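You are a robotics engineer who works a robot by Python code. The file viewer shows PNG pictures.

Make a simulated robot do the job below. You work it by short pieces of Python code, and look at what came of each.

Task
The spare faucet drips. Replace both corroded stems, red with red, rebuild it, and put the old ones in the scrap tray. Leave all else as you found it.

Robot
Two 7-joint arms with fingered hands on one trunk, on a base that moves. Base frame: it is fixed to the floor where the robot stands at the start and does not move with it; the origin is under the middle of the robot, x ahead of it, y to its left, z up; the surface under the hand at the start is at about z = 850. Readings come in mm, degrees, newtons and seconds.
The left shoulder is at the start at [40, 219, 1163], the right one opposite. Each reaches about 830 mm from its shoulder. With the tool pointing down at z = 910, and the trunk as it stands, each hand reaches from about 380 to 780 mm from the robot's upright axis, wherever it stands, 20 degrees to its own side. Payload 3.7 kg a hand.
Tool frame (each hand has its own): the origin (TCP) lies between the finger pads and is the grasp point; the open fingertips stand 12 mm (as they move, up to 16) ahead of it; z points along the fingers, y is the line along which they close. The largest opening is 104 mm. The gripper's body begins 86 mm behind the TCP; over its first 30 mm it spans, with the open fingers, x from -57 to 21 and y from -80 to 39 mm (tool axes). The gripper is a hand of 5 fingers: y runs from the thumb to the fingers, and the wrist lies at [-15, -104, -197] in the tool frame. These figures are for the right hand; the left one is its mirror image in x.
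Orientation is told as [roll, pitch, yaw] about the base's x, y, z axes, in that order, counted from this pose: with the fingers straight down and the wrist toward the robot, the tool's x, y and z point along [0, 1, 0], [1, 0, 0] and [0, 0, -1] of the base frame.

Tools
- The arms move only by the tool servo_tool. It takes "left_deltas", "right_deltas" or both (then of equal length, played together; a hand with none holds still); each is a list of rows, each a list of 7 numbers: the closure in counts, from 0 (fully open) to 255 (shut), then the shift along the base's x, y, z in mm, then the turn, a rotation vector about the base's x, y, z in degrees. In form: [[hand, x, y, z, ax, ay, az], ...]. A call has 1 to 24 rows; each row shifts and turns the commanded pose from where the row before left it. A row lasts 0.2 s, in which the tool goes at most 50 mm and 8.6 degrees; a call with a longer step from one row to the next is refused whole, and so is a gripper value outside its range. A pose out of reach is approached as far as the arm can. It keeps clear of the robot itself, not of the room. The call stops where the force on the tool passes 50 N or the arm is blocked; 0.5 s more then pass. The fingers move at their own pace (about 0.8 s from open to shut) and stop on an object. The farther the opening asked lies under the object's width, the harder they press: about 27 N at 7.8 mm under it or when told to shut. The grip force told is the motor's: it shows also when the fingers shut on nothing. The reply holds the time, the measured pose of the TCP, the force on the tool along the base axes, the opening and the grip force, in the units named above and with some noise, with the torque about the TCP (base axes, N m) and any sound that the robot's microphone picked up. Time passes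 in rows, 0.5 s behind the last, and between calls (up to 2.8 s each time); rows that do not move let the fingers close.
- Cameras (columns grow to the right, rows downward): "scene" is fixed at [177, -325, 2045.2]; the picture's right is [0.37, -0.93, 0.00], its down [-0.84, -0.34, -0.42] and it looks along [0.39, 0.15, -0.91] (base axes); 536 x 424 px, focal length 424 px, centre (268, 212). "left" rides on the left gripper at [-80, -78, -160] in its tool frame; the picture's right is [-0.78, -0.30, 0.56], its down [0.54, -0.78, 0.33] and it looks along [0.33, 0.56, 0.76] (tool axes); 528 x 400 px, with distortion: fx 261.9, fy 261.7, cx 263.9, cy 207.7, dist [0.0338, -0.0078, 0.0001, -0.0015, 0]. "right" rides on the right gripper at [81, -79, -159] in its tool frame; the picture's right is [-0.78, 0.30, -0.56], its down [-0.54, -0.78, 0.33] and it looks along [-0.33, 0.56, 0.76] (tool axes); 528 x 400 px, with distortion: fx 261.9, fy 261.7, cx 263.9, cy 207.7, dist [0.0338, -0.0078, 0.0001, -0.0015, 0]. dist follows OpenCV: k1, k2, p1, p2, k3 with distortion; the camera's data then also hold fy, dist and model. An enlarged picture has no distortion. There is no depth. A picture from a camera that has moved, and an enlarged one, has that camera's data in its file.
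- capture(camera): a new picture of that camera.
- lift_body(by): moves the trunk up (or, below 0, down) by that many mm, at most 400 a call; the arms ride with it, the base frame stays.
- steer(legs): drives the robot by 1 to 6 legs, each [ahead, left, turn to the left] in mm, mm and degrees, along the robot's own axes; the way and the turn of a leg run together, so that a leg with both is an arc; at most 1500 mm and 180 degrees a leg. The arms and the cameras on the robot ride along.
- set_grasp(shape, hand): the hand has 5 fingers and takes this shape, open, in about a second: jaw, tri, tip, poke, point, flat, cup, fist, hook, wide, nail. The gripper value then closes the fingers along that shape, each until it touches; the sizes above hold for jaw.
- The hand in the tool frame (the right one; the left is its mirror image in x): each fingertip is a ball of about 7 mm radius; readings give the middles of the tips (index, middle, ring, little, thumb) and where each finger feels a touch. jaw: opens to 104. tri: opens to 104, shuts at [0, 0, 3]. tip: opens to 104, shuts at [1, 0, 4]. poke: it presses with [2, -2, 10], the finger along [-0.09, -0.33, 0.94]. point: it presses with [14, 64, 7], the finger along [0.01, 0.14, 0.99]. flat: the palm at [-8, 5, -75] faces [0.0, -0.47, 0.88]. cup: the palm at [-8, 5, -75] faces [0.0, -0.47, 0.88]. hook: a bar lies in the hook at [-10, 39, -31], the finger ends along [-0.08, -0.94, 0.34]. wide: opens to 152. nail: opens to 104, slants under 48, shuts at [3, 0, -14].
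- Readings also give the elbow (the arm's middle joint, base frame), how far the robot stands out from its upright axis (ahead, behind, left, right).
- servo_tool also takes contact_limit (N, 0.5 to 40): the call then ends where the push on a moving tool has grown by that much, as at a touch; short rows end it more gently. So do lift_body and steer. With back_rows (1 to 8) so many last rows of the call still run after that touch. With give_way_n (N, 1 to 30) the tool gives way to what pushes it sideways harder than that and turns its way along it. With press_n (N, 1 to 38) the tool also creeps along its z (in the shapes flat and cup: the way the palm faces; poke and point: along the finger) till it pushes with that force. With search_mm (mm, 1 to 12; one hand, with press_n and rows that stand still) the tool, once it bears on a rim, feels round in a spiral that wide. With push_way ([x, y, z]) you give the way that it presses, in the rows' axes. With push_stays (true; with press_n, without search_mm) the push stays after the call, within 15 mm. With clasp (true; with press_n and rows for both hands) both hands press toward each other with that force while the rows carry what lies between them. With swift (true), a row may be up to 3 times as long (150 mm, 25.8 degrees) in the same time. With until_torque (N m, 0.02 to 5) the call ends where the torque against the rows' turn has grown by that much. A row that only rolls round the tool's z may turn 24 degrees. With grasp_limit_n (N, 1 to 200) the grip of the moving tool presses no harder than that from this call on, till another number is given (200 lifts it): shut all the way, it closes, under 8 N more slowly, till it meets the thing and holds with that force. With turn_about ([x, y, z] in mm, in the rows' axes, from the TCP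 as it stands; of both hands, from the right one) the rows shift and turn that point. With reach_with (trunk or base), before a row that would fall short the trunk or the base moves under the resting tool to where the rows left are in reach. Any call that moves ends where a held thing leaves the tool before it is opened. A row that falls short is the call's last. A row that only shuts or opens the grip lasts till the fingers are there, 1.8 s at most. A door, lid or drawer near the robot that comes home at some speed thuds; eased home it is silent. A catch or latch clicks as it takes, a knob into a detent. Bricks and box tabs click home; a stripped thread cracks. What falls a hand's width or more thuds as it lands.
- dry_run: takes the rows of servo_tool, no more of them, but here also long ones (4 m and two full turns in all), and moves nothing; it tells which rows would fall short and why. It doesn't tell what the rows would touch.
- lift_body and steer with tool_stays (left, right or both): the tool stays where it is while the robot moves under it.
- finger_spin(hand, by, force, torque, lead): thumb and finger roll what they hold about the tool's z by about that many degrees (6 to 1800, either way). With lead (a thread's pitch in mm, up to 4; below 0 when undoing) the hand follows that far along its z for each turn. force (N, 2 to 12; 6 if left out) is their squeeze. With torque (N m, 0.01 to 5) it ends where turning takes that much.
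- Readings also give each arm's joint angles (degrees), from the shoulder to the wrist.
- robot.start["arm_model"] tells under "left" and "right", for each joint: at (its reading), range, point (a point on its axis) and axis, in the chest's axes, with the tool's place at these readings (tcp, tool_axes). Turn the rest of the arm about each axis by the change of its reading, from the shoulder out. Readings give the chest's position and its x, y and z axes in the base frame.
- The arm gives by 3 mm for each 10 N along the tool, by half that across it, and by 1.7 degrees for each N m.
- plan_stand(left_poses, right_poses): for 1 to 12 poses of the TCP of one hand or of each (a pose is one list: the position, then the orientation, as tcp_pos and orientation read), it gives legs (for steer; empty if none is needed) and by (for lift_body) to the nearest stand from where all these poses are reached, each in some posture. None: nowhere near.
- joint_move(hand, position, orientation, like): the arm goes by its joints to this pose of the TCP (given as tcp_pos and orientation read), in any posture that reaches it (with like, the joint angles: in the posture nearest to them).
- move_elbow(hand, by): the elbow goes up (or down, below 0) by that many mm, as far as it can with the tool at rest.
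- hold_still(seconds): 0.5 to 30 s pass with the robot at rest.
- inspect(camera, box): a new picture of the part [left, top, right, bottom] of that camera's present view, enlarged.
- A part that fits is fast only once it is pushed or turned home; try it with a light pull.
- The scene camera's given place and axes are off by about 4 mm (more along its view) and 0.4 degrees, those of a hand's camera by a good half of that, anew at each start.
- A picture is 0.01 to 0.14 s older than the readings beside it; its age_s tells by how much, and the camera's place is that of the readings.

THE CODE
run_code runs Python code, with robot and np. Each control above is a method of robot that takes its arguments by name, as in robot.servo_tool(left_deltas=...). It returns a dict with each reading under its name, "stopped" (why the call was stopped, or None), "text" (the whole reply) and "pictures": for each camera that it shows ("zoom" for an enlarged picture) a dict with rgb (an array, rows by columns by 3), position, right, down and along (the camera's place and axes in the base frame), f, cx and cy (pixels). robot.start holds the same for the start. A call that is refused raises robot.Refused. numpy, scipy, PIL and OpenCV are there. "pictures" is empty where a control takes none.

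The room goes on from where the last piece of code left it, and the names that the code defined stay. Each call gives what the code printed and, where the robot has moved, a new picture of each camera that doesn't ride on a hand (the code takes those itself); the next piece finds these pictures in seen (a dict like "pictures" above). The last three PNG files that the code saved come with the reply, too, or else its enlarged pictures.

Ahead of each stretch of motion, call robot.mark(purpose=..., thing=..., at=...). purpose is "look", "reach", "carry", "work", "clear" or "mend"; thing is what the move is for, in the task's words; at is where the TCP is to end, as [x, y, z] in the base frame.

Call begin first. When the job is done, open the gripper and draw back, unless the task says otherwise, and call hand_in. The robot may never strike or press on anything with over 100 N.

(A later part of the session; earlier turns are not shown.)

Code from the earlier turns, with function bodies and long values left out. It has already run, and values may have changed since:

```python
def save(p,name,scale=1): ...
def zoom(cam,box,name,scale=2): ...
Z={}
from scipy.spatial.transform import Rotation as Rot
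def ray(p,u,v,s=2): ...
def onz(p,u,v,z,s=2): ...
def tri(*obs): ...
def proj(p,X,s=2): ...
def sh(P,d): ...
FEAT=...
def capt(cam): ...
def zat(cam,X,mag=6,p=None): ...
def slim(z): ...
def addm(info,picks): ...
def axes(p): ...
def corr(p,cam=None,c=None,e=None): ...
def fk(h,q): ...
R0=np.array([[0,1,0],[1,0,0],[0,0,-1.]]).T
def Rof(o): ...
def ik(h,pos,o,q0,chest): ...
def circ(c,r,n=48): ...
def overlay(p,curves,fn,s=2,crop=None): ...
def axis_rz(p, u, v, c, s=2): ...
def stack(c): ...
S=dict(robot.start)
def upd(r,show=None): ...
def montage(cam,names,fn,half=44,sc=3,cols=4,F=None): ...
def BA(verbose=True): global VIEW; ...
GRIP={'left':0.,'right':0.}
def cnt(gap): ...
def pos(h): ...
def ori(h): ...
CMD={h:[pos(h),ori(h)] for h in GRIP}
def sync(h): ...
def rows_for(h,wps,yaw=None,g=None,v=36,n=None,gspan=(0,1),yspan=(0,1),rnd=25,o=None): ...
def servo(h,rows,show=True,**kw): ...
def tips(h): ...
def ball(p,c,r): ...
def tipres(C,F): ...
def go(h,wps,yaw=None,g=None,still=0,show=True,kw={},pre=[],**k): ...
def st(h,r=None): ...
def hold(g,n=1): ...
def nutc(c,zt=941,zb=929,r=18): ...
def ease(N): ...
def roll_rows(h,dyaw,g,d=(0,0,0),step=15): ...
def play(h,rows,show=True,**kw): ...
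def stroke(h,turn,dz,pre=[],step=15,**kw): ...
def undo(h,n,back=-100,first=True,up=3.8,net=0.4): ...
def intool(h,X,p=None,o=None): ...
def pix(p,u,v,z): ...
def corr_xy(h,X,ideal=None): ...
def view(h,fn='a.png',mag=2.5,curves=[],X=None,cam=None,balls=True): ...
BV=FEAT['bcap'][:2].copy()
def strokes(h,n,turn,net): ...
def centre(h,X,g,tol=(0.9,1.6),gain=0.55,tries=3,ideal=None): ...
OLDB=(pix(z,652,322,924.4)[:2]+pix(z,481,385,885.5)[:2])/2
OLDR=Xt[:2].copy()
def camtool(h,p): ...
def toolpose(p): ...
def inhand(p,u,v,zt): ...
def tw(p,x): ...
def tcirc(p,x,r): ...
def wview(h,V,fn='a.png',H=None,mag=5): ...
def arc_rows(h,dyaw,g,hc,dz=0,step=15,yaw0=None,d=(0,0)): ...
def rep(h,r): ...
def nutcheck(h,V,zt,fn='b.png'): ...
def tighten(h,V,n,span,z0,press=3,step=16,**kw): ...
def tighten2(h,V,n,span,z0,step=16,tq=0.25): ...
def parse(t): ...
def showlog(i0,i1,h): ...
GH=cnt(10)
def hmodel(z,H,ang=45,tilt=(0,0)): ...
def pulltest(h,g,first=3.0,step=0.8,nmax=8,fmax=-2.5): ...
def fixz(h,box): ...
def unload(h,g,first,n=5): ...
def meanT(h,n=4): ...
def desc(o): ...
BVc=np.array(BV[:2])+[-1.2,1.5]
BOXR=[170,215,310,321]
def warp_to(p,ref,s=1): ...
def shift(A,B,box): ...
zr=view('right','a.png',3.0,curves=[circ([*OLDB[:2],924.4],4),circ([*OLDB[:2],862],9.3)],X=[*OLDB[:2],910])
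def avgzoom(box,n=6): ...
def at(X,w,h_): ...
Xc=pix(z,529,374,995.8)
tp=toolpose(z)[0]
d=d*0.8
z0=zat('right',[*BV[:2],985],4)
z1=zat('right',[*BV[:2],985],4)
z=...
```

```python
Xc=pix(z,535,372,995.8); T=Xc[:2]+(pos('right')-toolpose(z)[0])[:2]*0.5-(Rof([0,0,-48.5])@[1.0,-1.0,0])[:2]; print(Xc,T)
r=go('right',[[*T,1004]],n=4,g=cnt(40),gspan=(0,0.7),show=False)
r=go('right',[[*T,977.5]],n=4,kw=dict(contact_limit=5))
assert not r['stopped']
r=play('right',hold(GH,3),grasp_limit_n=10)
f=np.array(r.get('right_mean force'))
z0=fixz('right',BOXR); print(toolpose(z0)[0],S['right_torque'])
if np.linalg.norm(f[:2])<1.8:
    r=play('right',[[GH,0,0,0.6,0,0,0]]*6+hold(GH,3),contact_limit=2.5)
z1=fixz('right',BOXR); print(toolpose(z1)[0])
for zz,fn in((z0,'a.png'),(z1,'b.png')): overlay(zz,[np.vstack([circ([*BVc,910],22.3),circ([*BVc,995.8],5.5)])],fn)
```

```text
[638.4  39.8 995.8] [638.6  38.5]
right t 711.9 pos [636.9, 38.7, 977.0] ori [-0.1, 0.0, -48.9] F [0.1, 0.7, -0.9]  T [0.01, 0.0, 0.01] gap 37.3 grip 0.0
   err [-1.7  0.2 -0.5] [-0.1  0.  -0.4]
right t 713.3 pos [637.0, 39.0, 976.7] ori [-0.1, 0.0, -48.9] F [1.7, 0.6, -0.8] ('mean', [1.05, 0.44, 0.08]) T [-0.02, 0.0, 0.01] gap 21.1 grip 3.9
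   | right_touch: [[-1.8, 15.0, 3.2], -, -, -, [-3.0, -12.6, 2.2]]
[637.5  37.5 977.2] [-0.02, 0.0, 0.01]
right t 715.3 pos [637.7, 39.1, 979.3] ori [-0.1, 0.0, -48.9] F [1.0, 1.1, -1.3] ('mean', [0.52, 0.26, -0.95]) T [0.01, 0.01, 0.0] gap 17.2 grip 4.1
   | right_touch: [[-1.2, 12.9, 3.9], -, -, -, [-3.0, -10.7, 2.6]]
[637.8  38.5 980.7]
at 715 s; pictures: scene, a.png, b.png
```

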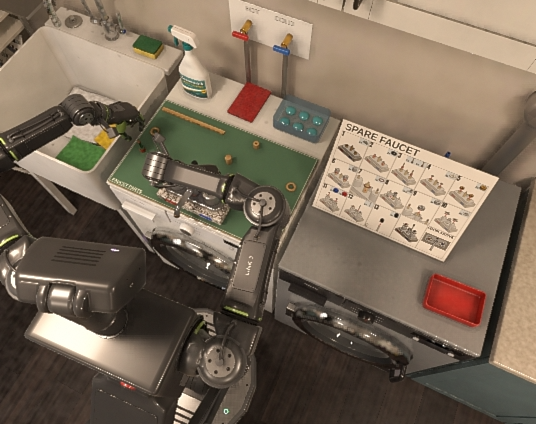

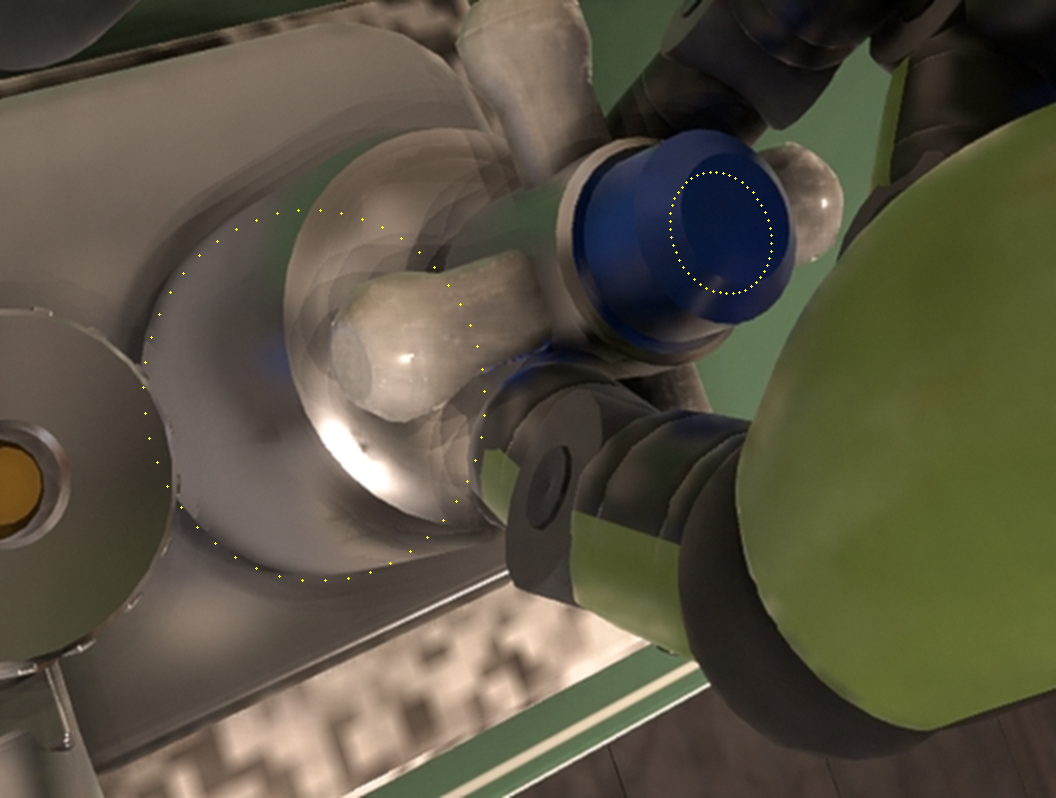

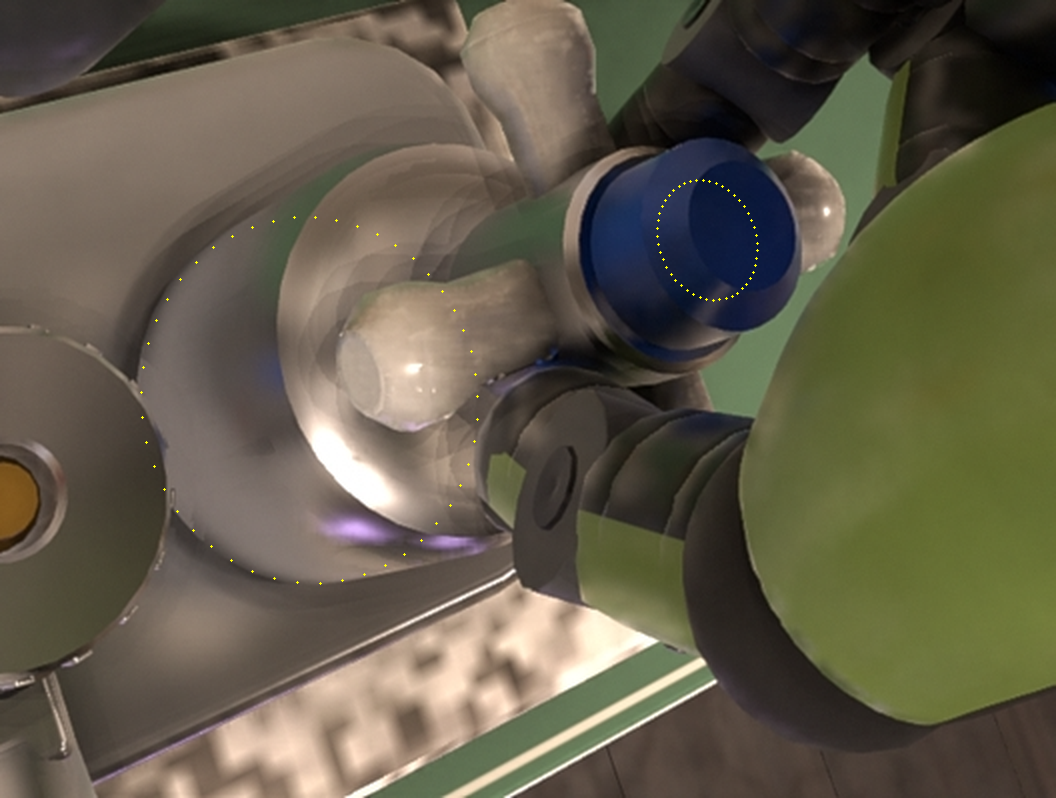

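```python
sync('right'); CMD['right'][1]=np.array([0,0,-48.5])
r=play('right',[[GH,0,0,-1.5,0,0,0]]*6,contact_limit=3)
sync('right'); CMD['right'][1]=np.array([0,0,-48.5])
assert pos('right')[2]<978.5
OB=pix(zr,545,376,924.4); print(OB,OLDB)
robot.mark(purpose='clear',thing='blue handle',at=[*OB[:2],940])
c=CMD['right'][0].copy()
r=play('right',[[cnt(36),0,0,0.5,0,0,0]],show=False)
r=go('right',[[c[0],c[1],1024],[OB[0],OB[1],1015],[OB[0],OB[1],942]],yaw=0,g=cnt(26),gspan=(0.3,0.9),yspan=(0.25,0.9),rnd=22)
zr=view('right','a.png',4.0,curves=[circ([*OB[:2],924.4],4),circ([*OB[:2],862],9.3)],X=[*OB[:2],910])
zl=view('left','b.png',4.0,curves=[circ([*OLDR[:2],924.4],4),circ([*OLDR[:2],862],9.3)],X=[*OLDR[:2],910])
zs=zat('scene',[643,100,960],6); overlay(zs,[],'c.png')
B=warp_to(zs,zs,2); A=warp_to(Z['Sf'],zs,2)
for n,bx in dict(cap=(262,232,345,325),barm=(668,520,745,605),barm2=(765,385,825,425),knob=(520,150,620,255),slab=(130,520,330,660)).items(): print(n,shift(A,B,bx))
```

```text
right t 716.9 pos [638.0, 38.2, 976.0] ori [-0.2, -0.1, -48.9] F [0.0, -1.3, -0.7]  T [-0.01, -0.01, 0.05] gap 19.0 grip 5.7
   | right_touch: [[0.0, 12.8, 3.4], -, -, -, [-0.8, -10.0, 1.7]]
   | stopped in row 6 (right hand): the force on the tool changed by as much as was asked; the commanded pose now lies on the row's line, as far along as the tool got
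STOP stopped in row 6 (right hand): the force on the tool changed by as much as was asked; the commanded pose now lies on the row's line, as far along as the tool got
[ 698.2 -100.3  924.4] [699.8 -99. ]
right t 721.3 pos [696.3, -98.0, 941.8] ori [0.1, -0.1, -0.1] F [0.1, -0.5, -0.6]  T [0.0, -0.01, -0.02] gap 27.7 grip 0.1
   err [-1.9  2.3 -0.2] [ 0.1 -0.1 -0.1]
cap (np.float64(1.49), np.float64(-2.31), 0.94)
barm (np.float64(-1.63), np.float64(-0.11), 0.99)
barm2 (np.float64(-8.25), np.float64(0.25), 0.57)
knob (np.float64(0.0), np.float64(0.3), 0.99)
slab (np.float64(0.12), np.float64(-0.15), 0.99)
at 721 s; pictures: scene, a.png, b.png, c.png
```

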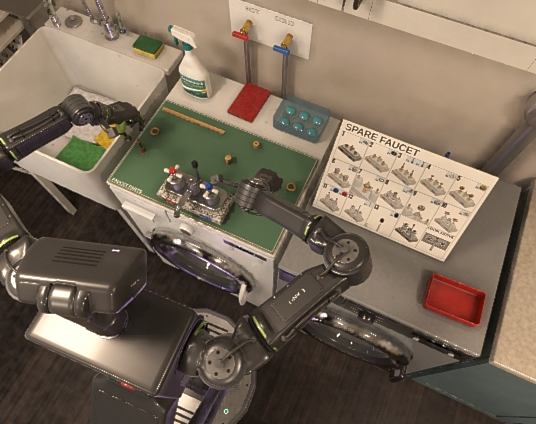

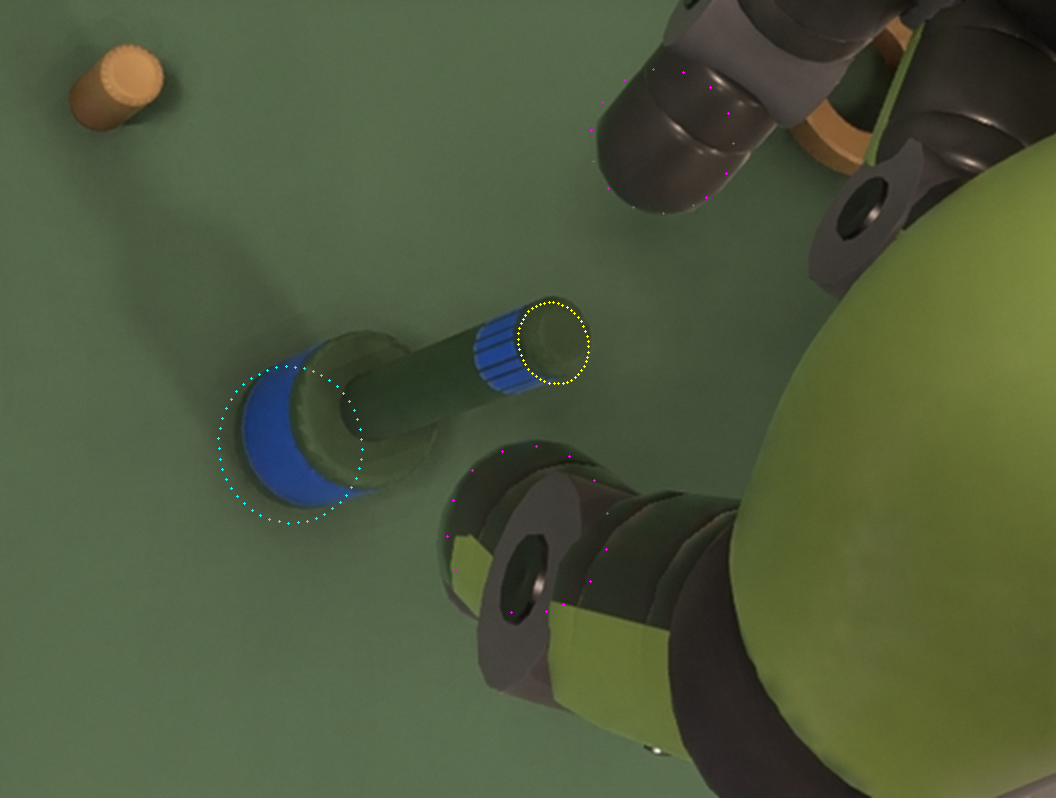

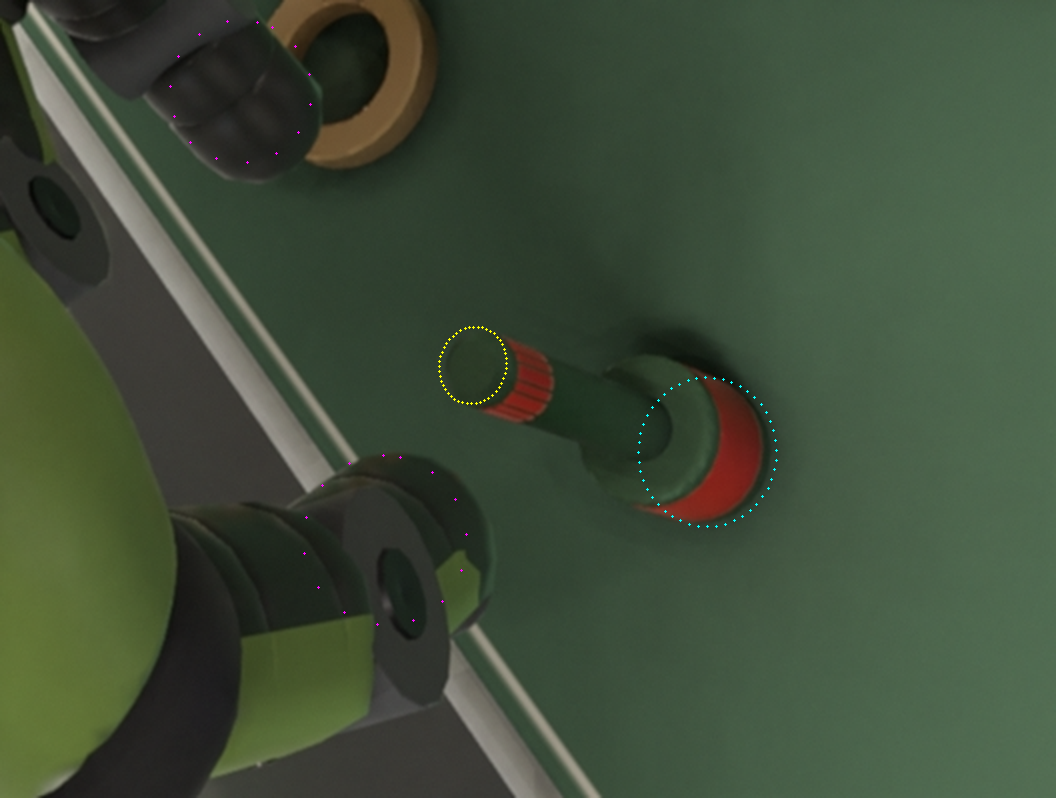

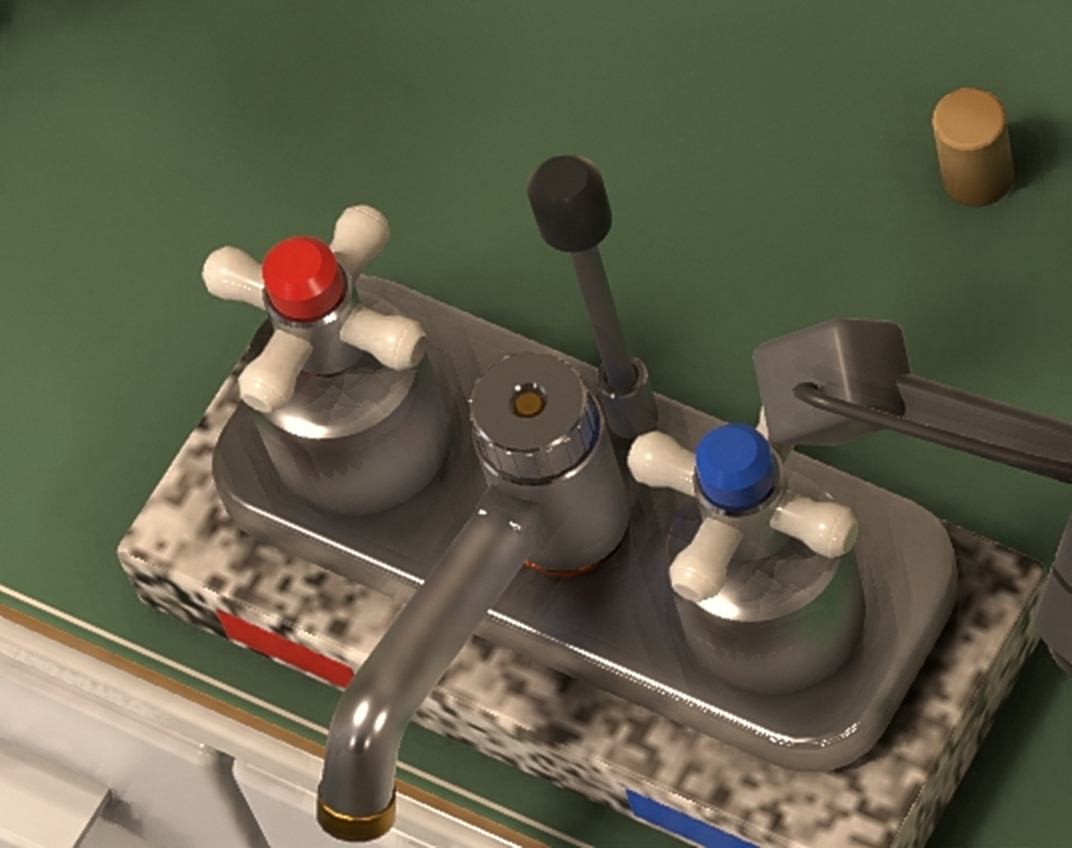

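```python
zt=zat('scene',[612,-702,870],5); overlay(zt,[],'a.png')
print(robot.plan_stand(left_poses=[[612,-670,900,0,0,-30],[612,-670,1000,0,0,-30]],right_poses=[[612,-735,900,0,0,0],[600,-900,1050,0,0,0]]))
print(robot.plan_stand(left_poses=[[612,-670,900,0,0,-45],[612,-670,1000,0,0,-45]]))
zz=robot.inspect(camera='scene',box=[180,250,480,424])['pictures']['zoom']; zz['cam']='scene'; overlay(zz,[],'b.png')
print(S.get('stands out'),S.get('robot x, y, heading'))
```

```text
{'stopped': None, 'text': 'legs: [[-75.0, -600.0, 0.0]]\nby: 0.0', 'legs': [[-75.0, -600.0, 0.0]], 'by': 0.0, 'pictures': {}}
{'stopped': None, 'text': 'legs: [[-75.0, -450.0, 0.0], [0.0, 0.0, -15.0]]\nby: 0.0', 'legs': [[-75.0, -450.0, 0.0], [0.0, 0.0, -15.0]], 'by': 0.0, 'pictures': {}}
[605.0, 345.0, 566.0, 450.0] [182.9, 3.8, 0.4]
at 721 s; pictures: scene, a.png, b.png
```

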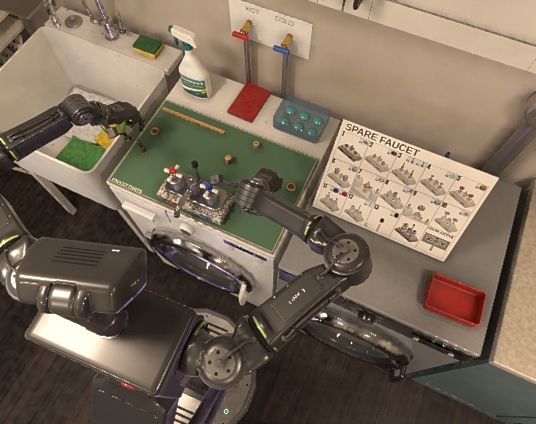

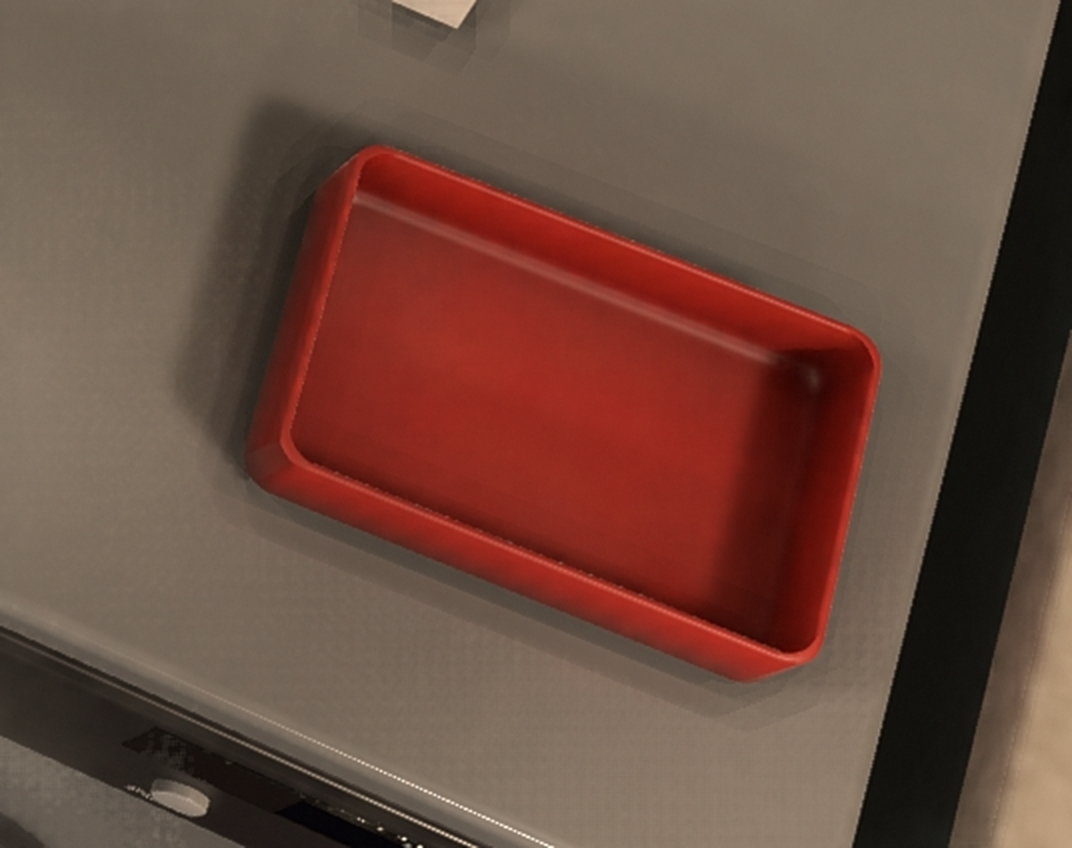

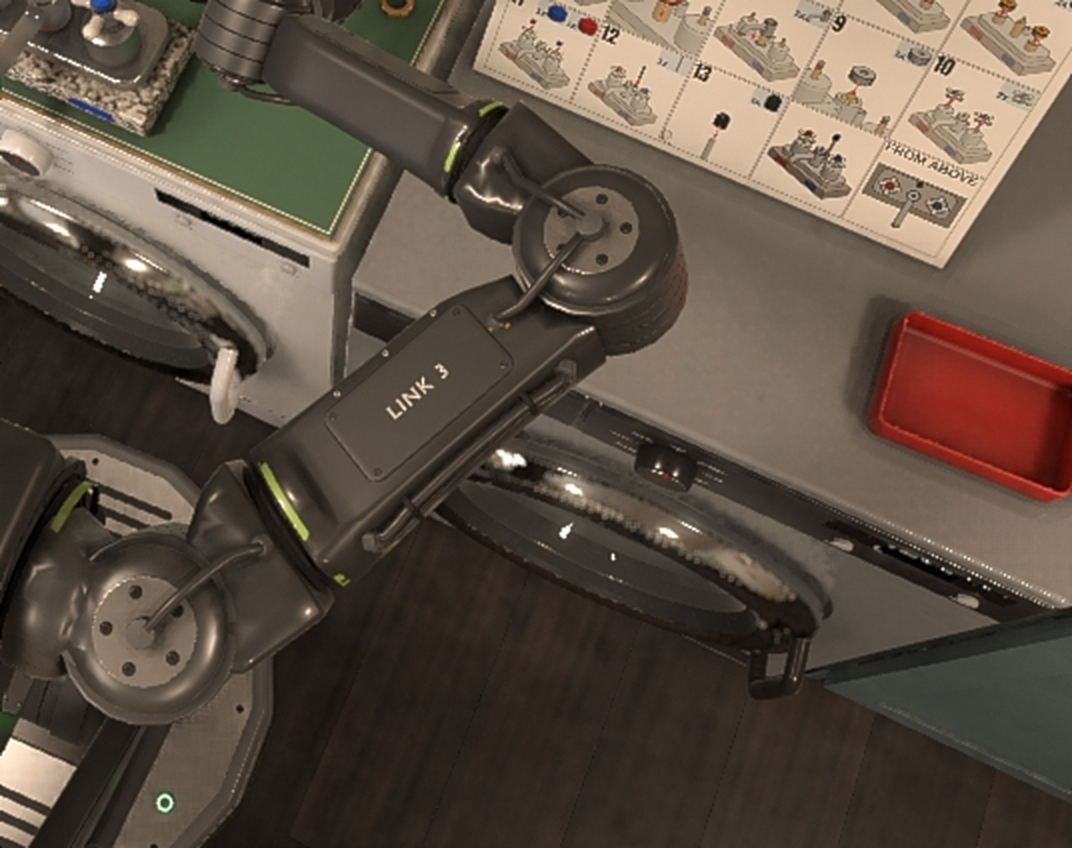

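```python
print('base',pix(zt,252,478,850),pix(zt,748,684,850))
for zr_ in (875,880,885,890,895): print(zr_,pix(zt,283,455,zr_),pix(zt,812,660,zr_),pix(zt,368,148,zr_),pix(zt,874,338,zr_))
print('dryer top front',pix(zt,10,610,850),pix(zt,520,840,850),'right edge',pix(zt,880,740,850),pix(zt,950,840,900))
for z_ in (400,450,500,550): print('handles',z_,pix(zz,765,695,z_),pix(zz,222,420,z_),'door',pix(zz,600,592,z_))
print('cab',pix(zz,830,682,0),pix(zz,1060,795,0),pix(zz,830,682,100),pix(zz,1060,795,100))
for hh,tg,yw in (('left',[612,-670,900],-30),('left',[612,-670,900],-45),('left',[612,-670,900],-15),('right',[612,-735,900],0),('right',[612,-735,900],-20),('right',[612,-735,900],20)):
    for dx,dy in((-60,-450),(-60,-520),(-60,-600)):
        ch=np.array(S['chest position'])+[dx,dy,0]
        q_,e,m,el=ik(hh,np.array(tg,float),[0,0,yw],np.array(S[hh+'_joint angles']),ch); print(hh,yw,dx,dy,q_.round(0),round(e,1),round(m),el.round(0))
```

```text
base [ 576.6 -637.7  850. ] [ 571.7 -778.6  850. ]
875 [ 577.6 -637.7  875. ] [ 576.3 -784.2  875. ] [ 673.6 -640.4  875. ] [ 672.2 -784.7  875. ]
880 [ 575.9 -636.4  880. ] [ 574.5 -782.2  880. ] [ 671.5 -639.1  880. ] [ 670.  -782.7  880. ]
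885 [ 574.2 -635.1  885. ] [ 572.8 -780.3  885. ] [ 669.3 -637.7  885. ] [ 667.9 -780.7  885. ]
890 [ 572.4 -633.7  890. ] [ 571.1 -778.3  890. ] [ 667.2 -636.4  890. ] [ 665.7 -778.8  890. ]
895 [ 570.7 -632.4  895. ] [ 569.3 -776.3  895. ] [ 665.  -635.1  895. ] [ 663.6 -776.8  895. ]
dryer top front [ 515.1 -583.4  850. ] [ 506.6 -728.4  850. ] right edge [ 570.1 -815.3  850. ] [ 534.6 -816.2  900. ]
handles 400 [ 425.6 -719.6  400. ] [476.8 -99.1 400. ] door [ 458.8 -534.8  400. ]
handles 450 [ 417.9 -707.7  450. ] [ 467.5 -106.   450. ] door [ 450.1 -528.4  450. ]
handles 500 [ 410.2 -695.7  500. ] [ 458.2 -112.9  500. ] door [ 441.3 -522.   500. ]
handles 550 [ 402.4 -683.7  550. ] [ 448.9 -119.7  550. ] door [ 432.6 -515.7  550. ]
cab [ 533.  -887.9    0. ] [  511.2 -1181.1     0. ] [ 515.3 -860.4  100. ] [  494.6 -1139.3   100. ]
left -30 -60 -450 [ 81. -13. -91.  68.  50. -66.  58.] 0.0 10 [ 463. -319. 1112.]
left -30 -60 -520 [ 81.   1. -92.  84.  50. -67.  61.] 0.0 24 [ 475. -317. 1114.]
left -30 -60 -600 [ 81.  15. -91.  97.  50. -66.  60.] 0.0 38 [ 469. -318. 1113.]
left -45 -60 -450 [ 81. -10. -90.  68.  59. -57.  40.] 0.0 13 [ 467. -304. 1113.]
left -45 -60 -520 [ 81.   3. -90.  83.  58. -58.  42.] 0.0 26 [ 475. -302. 1111.]
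left -45 -60 -600 [ 80.  17. -90.  95.  58. -58.  39.] 0.0 40 [ 466. -304. 1110.]
left -15 -60 -450 [ 81. -17. -91.  65.  46. -74.  73.] 0.0 6 [ 455. -342. 1113.]
left -15 -60 -520 [ 83.  -3. -94.  82.  48. -75.  77.] 0.0 20 [ 475. -339. 1122.]
left -15 -60 -600 [ 84.  11. -95.  96.  47. -74.  78.] 0.0 34 [ 475. -339. 1127.]
right 0 -60 -450 [  86.   67.  -98.  115. -128.   58. -119.] 0.0 29 [ 302. -953. 1149.]
right 0 -60 -520 [  88.   57. -100.  117. -132.   65. -108.] 0.0 27 [ 352. -993. 1150.]
right 0 -60 -600 [  91.   42. -104.  116. -133.   70.  -95.] 0.0 28 [  408. -1019.  1161.]
right -20 -60 -450 [  89.   62. -102.  116. -134.   73.  -95.] 0.0 28 [ 329. -939. 1154.]
right -20 -60 -520 [  93.   50. -106.  117. -133.   78.  -84.] 0.0 27 [ 381. -968. 1166.]
right -20 -60 -600 [  96.   35. -110.  114. -129.   81.  -73.] 0.0 30 [ 432. -983. 1184.]
right 20 -60 -450 [  93.   69. -105.  110. -112.   44. -149.] 0.0 23 [ 291. -959. 1161.]
right 20 -60 -520 [  90.   61. -103.  114. -121.   50. -134.] 0.0 30 [  335. -1005.  1157.]
right 20 -60 -600 [  89.   48. -101.  114. -127.   57. -121.] 0.0 30 [  388. -1041.  1153.]
at 721 s; pictures: none, as the robot has not moved
```

```python
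def play2(RL,RR,show=True,**kw):
    n=max(len(RL),len(RR)); RL=list(RL)+hold(RL[-1][0],n-len(RL)); RR=list(RR)+hold(RR[-1][0],n-len(RR))
    r=upd(robot.servo_tool(left_deltas=RL,right_deltas=RR,**kw))
    for h,rows in(('left',RL),('right',RR)):
        GRIP[h]=rows[-1][0]
        if r['stopped']: sync(h)
        else:
            a=np.array(rows); R=Rof(CMD[h][1])
            for row in a: R=Rot.from_rotvec(np.radians(row[4:])).as_matrix()@R
            CMD[h]=[CMD[h][0]+a[:,1:4].sum(0),Rot.from_matrix(R@R0.T).as_euler('xyz',degrees=True)]
        if show: st(h,r)
    return r
OR_=pix(zl,478,368,924.4); OB=pix(zr,554,340,924.4); print(OR_,OB)
robot.mark(purpose='reach',thing='old red and old blue stem',at=[*OR_[:2],907])
RL=rows_for('left',[[OR_[0]-0.5,OR_[1]-0.4,907.5]],g=cnt(24),n=7)[0]
RR=rows_for('right',[[OB[0]+0.6,OB[1]-0.9,907]],g=cnt(24),n=7)[0]
r=play2(RL,RR,contact_limit=4)
zl=view('left','a.png',4.0,curves=[circ(OR_,4),circ([*OR_[:2],862],9.3)],X=[*OR_[:2],903])
zr=view('right','b.png',4.0,curves=[circ(OB,4),circ([*OB[:2],862],9.3)],X=[*OB[:2],903])
print(intool('left',OR_,p=toolpose(zl)[0]),intool('right',OB,p=toolpose(zr)[0]),S['left_fingertips'],S['right_fingertips'])
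```

```text
[734.3 341.2 924.4] [ 698.5 -100.2  924.4]
left t 724.2 pos [734.4, 340.0, 904.8] ori [-0.2, 0.0, -19.6] F [-0.1, 0.6, -0.4]  T [-0.03, 0.01, -0.01] gap 23.1 grip 0.1
right t 724.2 pos [696.6, -100.0, 906.1] ori [0.1, -0.1, -0.2] F [0.2, -0.4, 0.8]  T [0.0, 0.0, -0.02] gap 25.5 grip 0.0
[  1.2  -1.1 -18.7] [ -0.3  -0.5 -17.9] [[-0.2, 20.3, 3.7], [8.1, -4.4, -46.9], [25.2, -6.2, -55.1], [37.1, -8.6, -61.6], [0.3, -20.3, 3.2]] [[-0.1, 19.1, 4.1], [-7.4, -3.8, -47.0], [-25.3, -7.4, -55.7], [-35.6, -8.5, -62.3], [0.2, -20.9, 3.0]]
at 724 s; pictures: scene, a.png, b.png
```

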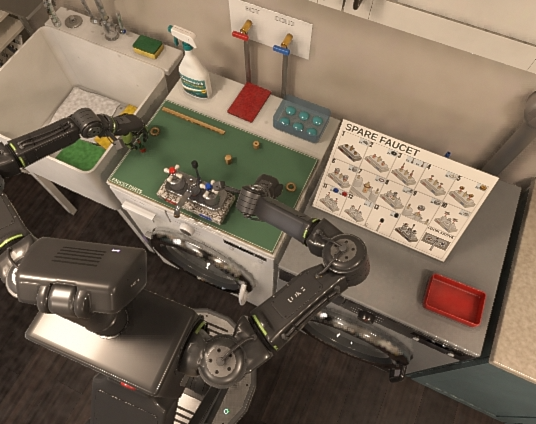

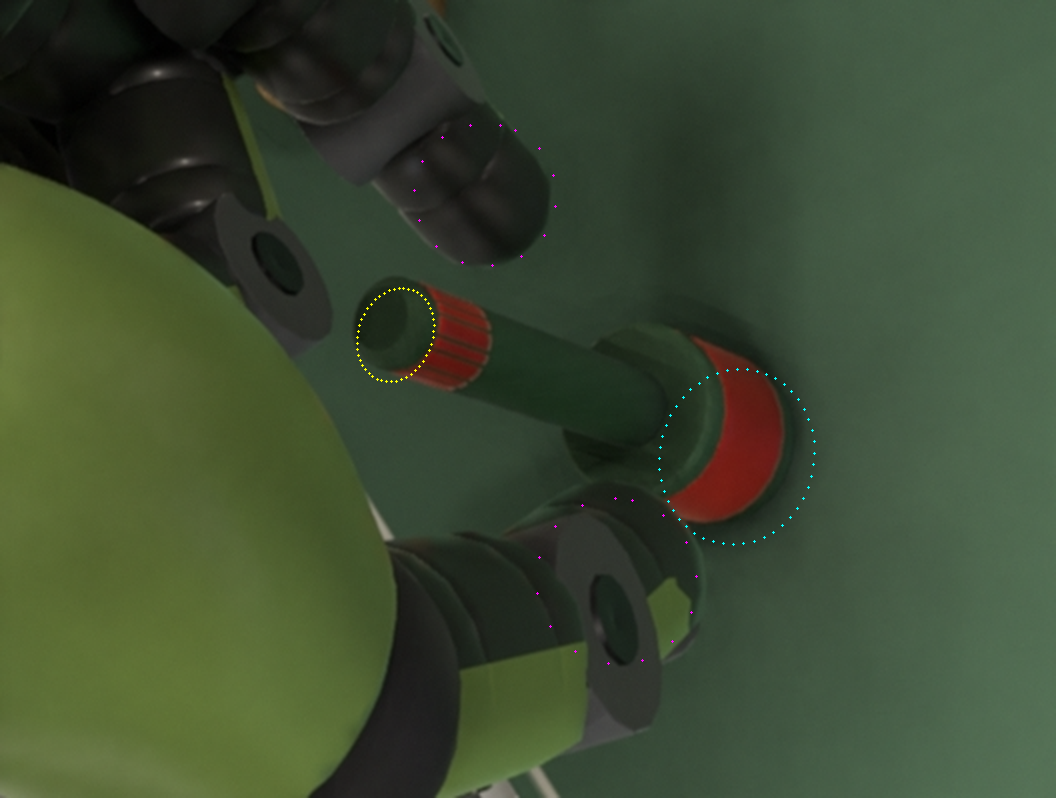

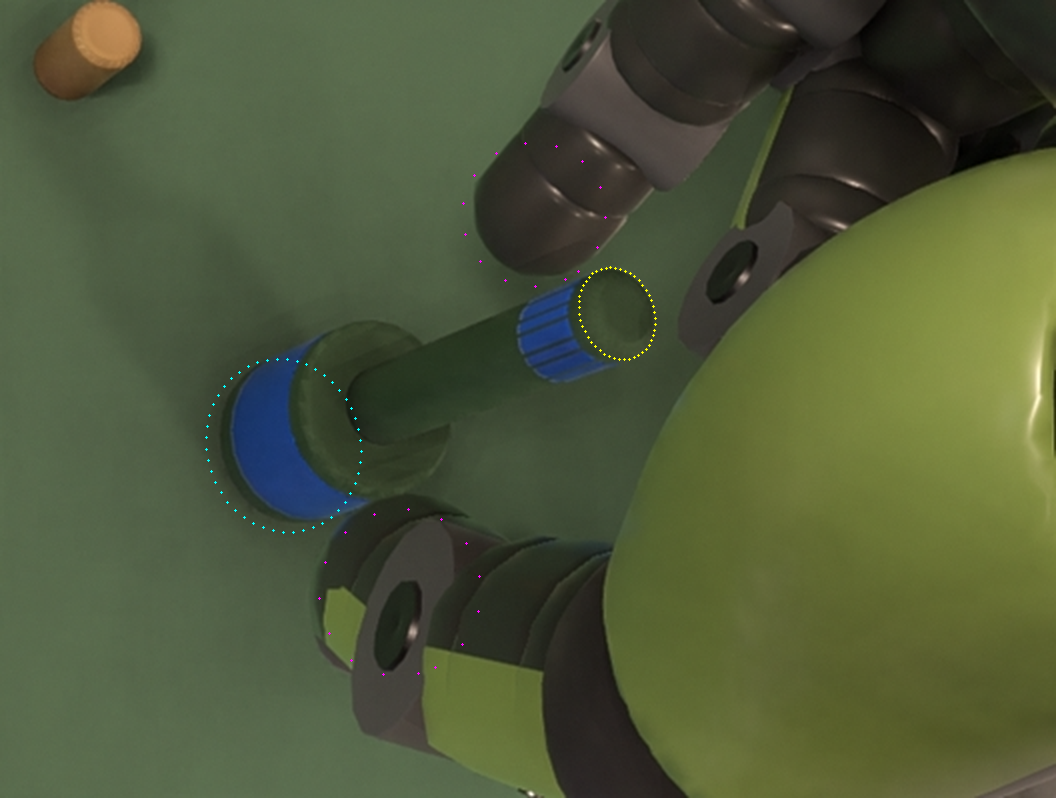

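```python
tl=inhand(zl,382,317,toolpose(zl)[0][2]-924.4); tr=inhand(zr,622,309,toolpose(zr)[0][2]-924.4); print(tl,tr)
d=Rof(ori('left'))@np.r_[(tl[0]-0.3)*0.5,0,0]
r=play2([[cnt(18),float(d[0]),float(d[1]),0.5,0,0,0]],[[cnt(18),0,0,0,0,0,0]],show=False)
zl=view('left','a.png',4.0,curves=[circ(OR_,4)],X=[*OR_[:2],903]); print(intool('left',OR_,p=toolpose(zl)[0]),S['left_fingertips'])
zr=view('right','b.png',4.0,curves=[circ(OB,4)],X=[*OB[:2],903]); print(intool('right',OB,p=toolpose(zr)[0]),S['right_fingertips'])
```

```text
[  1.9   1.1 -18.7] [ -0.6   0.2 -17.9]
[ -0.5  -0.2 -17.9] [[0.3, 16.8, 4.5], [8.1, -4.4, -46.9], [24.6, -6.9, -55.7], [35.9, -7.8, -62.3], [-0.5, -17.8, 3.2]]
[ -0.5  -0.4 -17.7] [[1.4, 12.9, 3.2], [-8.7, -4.3, -47.9], [-24.9, -7.1, -57.0], [-36.0, -8.1, -63.4], [0.2, -12.2, 1.8]]
at 725 s; pictures: scene, a.png, b.png
```

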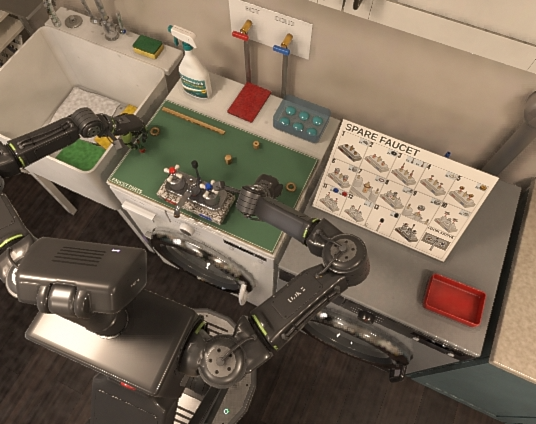

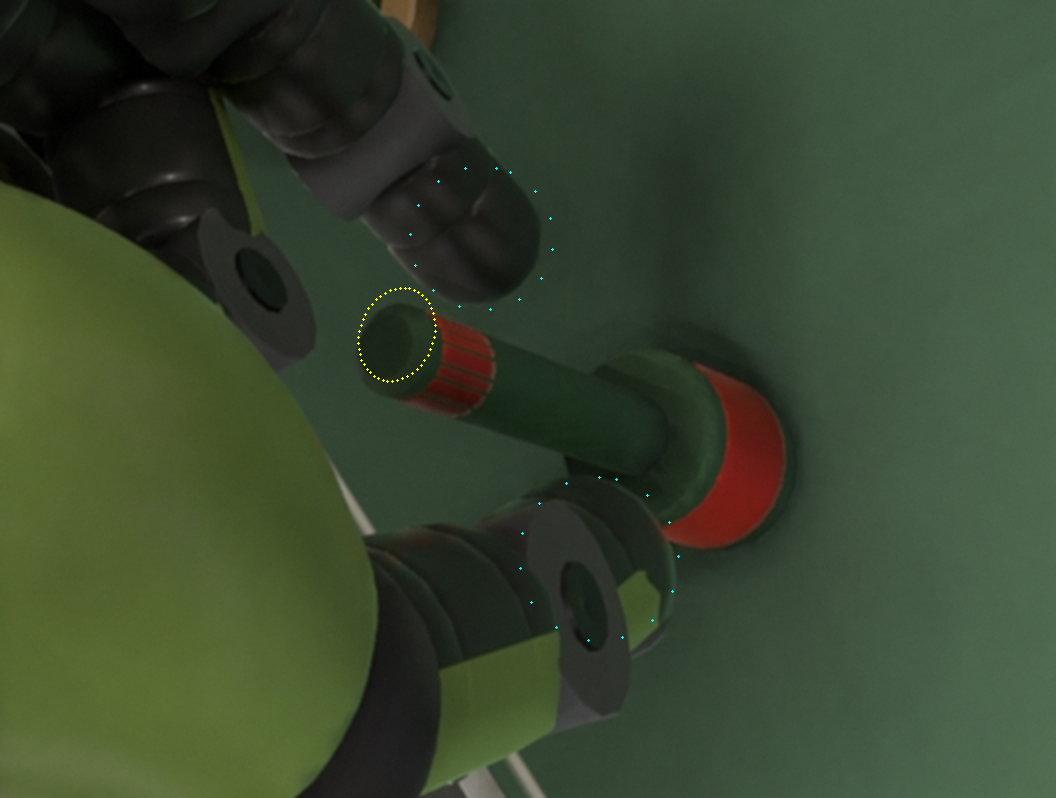

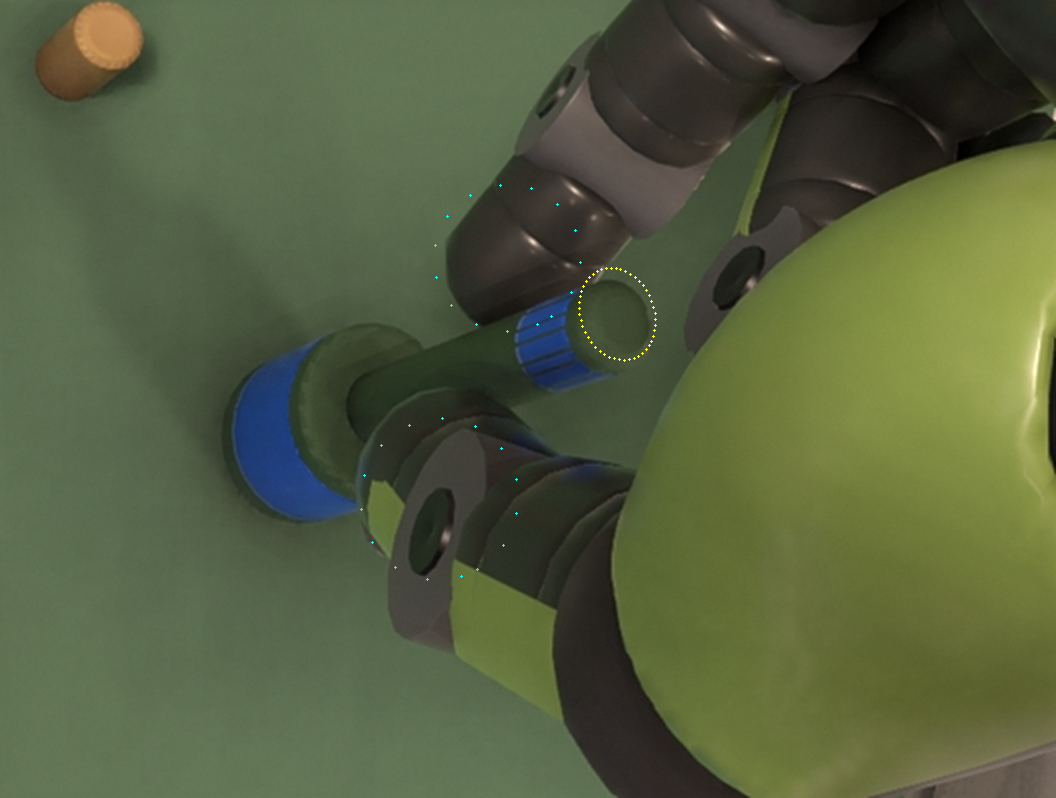

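```python
print(inhand(zl,388,343,toolpose(zl)[0][2]-924.4),inhand(zr,617,320,toolpose(zr)[0][2]-924.4))
GO=cnt(1)
r=play2(hold(GO),hold(GO),grasp_limit_n=7)
zl=view('left','a.png',4.0,curves=[circ(OR_,4)],X=[*OR_[:2],903]); print(S['left_fingertips'])
zr=view('right','b.png',4.0,curves=[circ(OB,4)],X=[*OB[:2],903]); print(S['right_fingertips'])
```

```text
[  0.6  -0.4 -17.9] [ -0.6  -0.9 -17.7]
left t 726.9 pos [734.4, 341.2, 905.3] ori [-0.2, 0.1, -19.6] F [0.2, -0.1, 0.2] ('mean', [0.01, -0.07, 0.36]) T [0.0, -0.02, -0.01] gap 5.0 grip 6.7
   | left_touch: [[0.4, 3.6, 3.9], -, -, -, [-0.2, -3.9, 2.8]]
right t 726.9 pos [696.4, -99.8, 906.0] ori [0.1, -0.1, -0.2] F [0.3, -0.8, 0.1] ('mean', [-0.21, 0.11, 0.2]) T [0.01, 0.0, -0.01] gap 5.7 grip 6.8
   | right_touch: [[0.8, 4.2, 3.9], -, -, -, [-1.1, -3.8, 2.4]]
[[-0.7, 8.0, 4.2], [8.5, -2.9, -52.7], [24.7, -6.8, -61.3], [36.2, -6.9, -67.5], [-0.7, -10.9, 1.5]]
[[1.3, 9.0, 4.1], [-7.7, -3.9, -52.2], [-24.3, -6.9, -59.9], [-35.4, -7.5, -66.2], [0.0, -8.4, 1.7]]
at 727 s; pictures: scene, a.png, b.png
```

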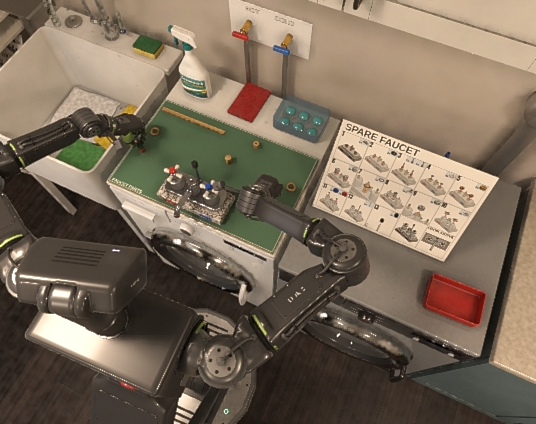

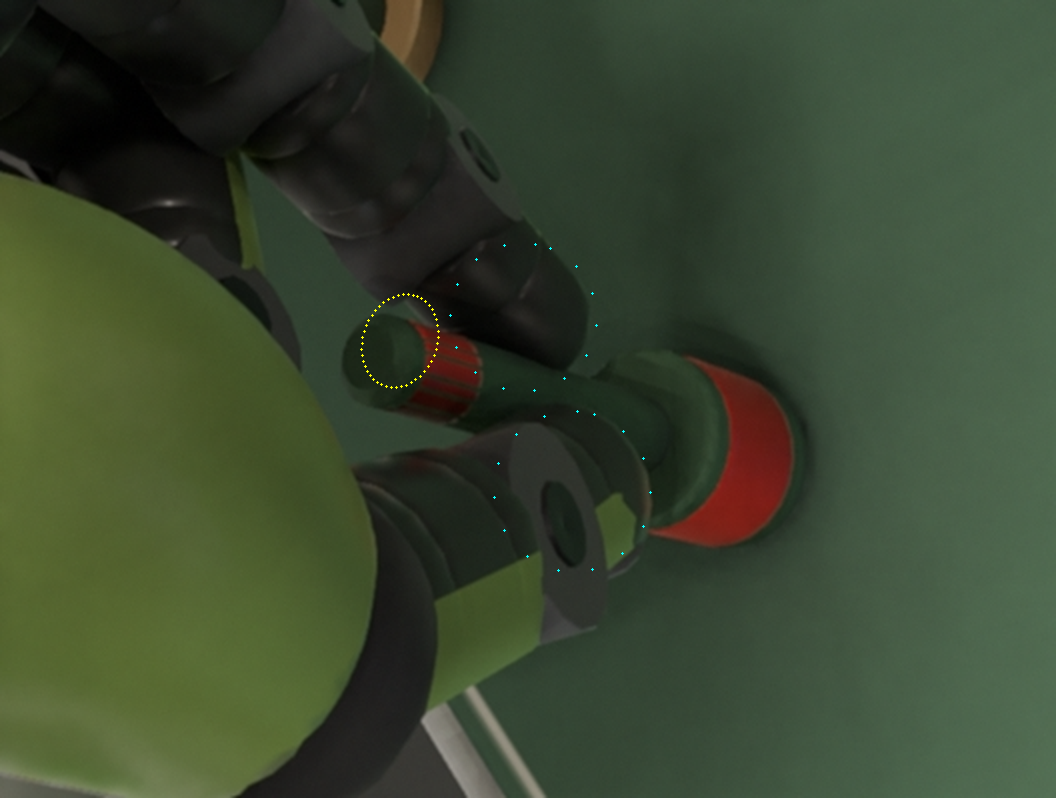

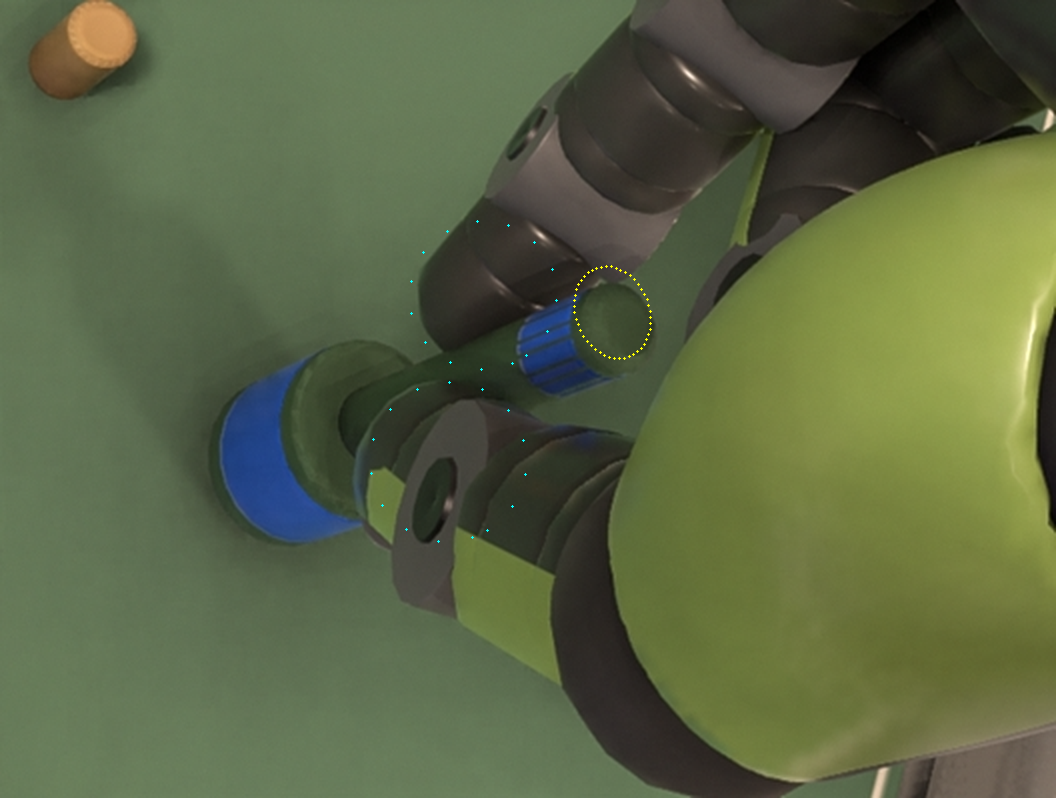

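```python
robot.mark(purpose='carry',thing='old red and old blue stem',at=[636,-757,900])
cl=CMD['left'][0].copy(); cr=CMD['right'][0].copy()
RL=rows_for('left',[[cl[0],cl[1],985],[700,240,1105]],yaw=-10,yspan=(0.2,1),n=9,rnd=40)[0]
RR=rows_for('right',[[cr[0],cr[1],965],[711,-165,1005]],n=9,rnd=30)[0]
r=play2(RL,RR,grasp_limit_n=9)
zl=view('left','a.png',2.5,X=pos('left')-[0,0,15],balls=False); zr=view('right','b.png',2.5,X=pos('right')-[0,0,15],balls=False)
print(S['stands out'])
```

```text
left t 729.8 pos [699.3, 240.5, 1105.0] ori [-0.3, 0.2, -9.7] F [0.2, 0.4, 0.2]  T [0.0, -0.02, 0.0] gap 5.3 grip 8.9
   | left_touch: [[-0.6, 3.2, 4.4], -, -, -, [1.6, -5.3, 1.8]]
right t 729.8 pos [710.2, -163.8, 1005.0] ori [0.1, -0.1, -0.2] F [-0.2, -0.3, 0.3]  T [-0.03, 0.0, -0.01] gap 3.9 grip 9.5
   | right_touch: [[-0.3, 3.8, 4.5], -, -, -, [-1.3, -4.3, 2.7]]
[572.0, 346.0, 542.0, 499.0]
at 730 s; pictures: scene, a.png, b.png
```

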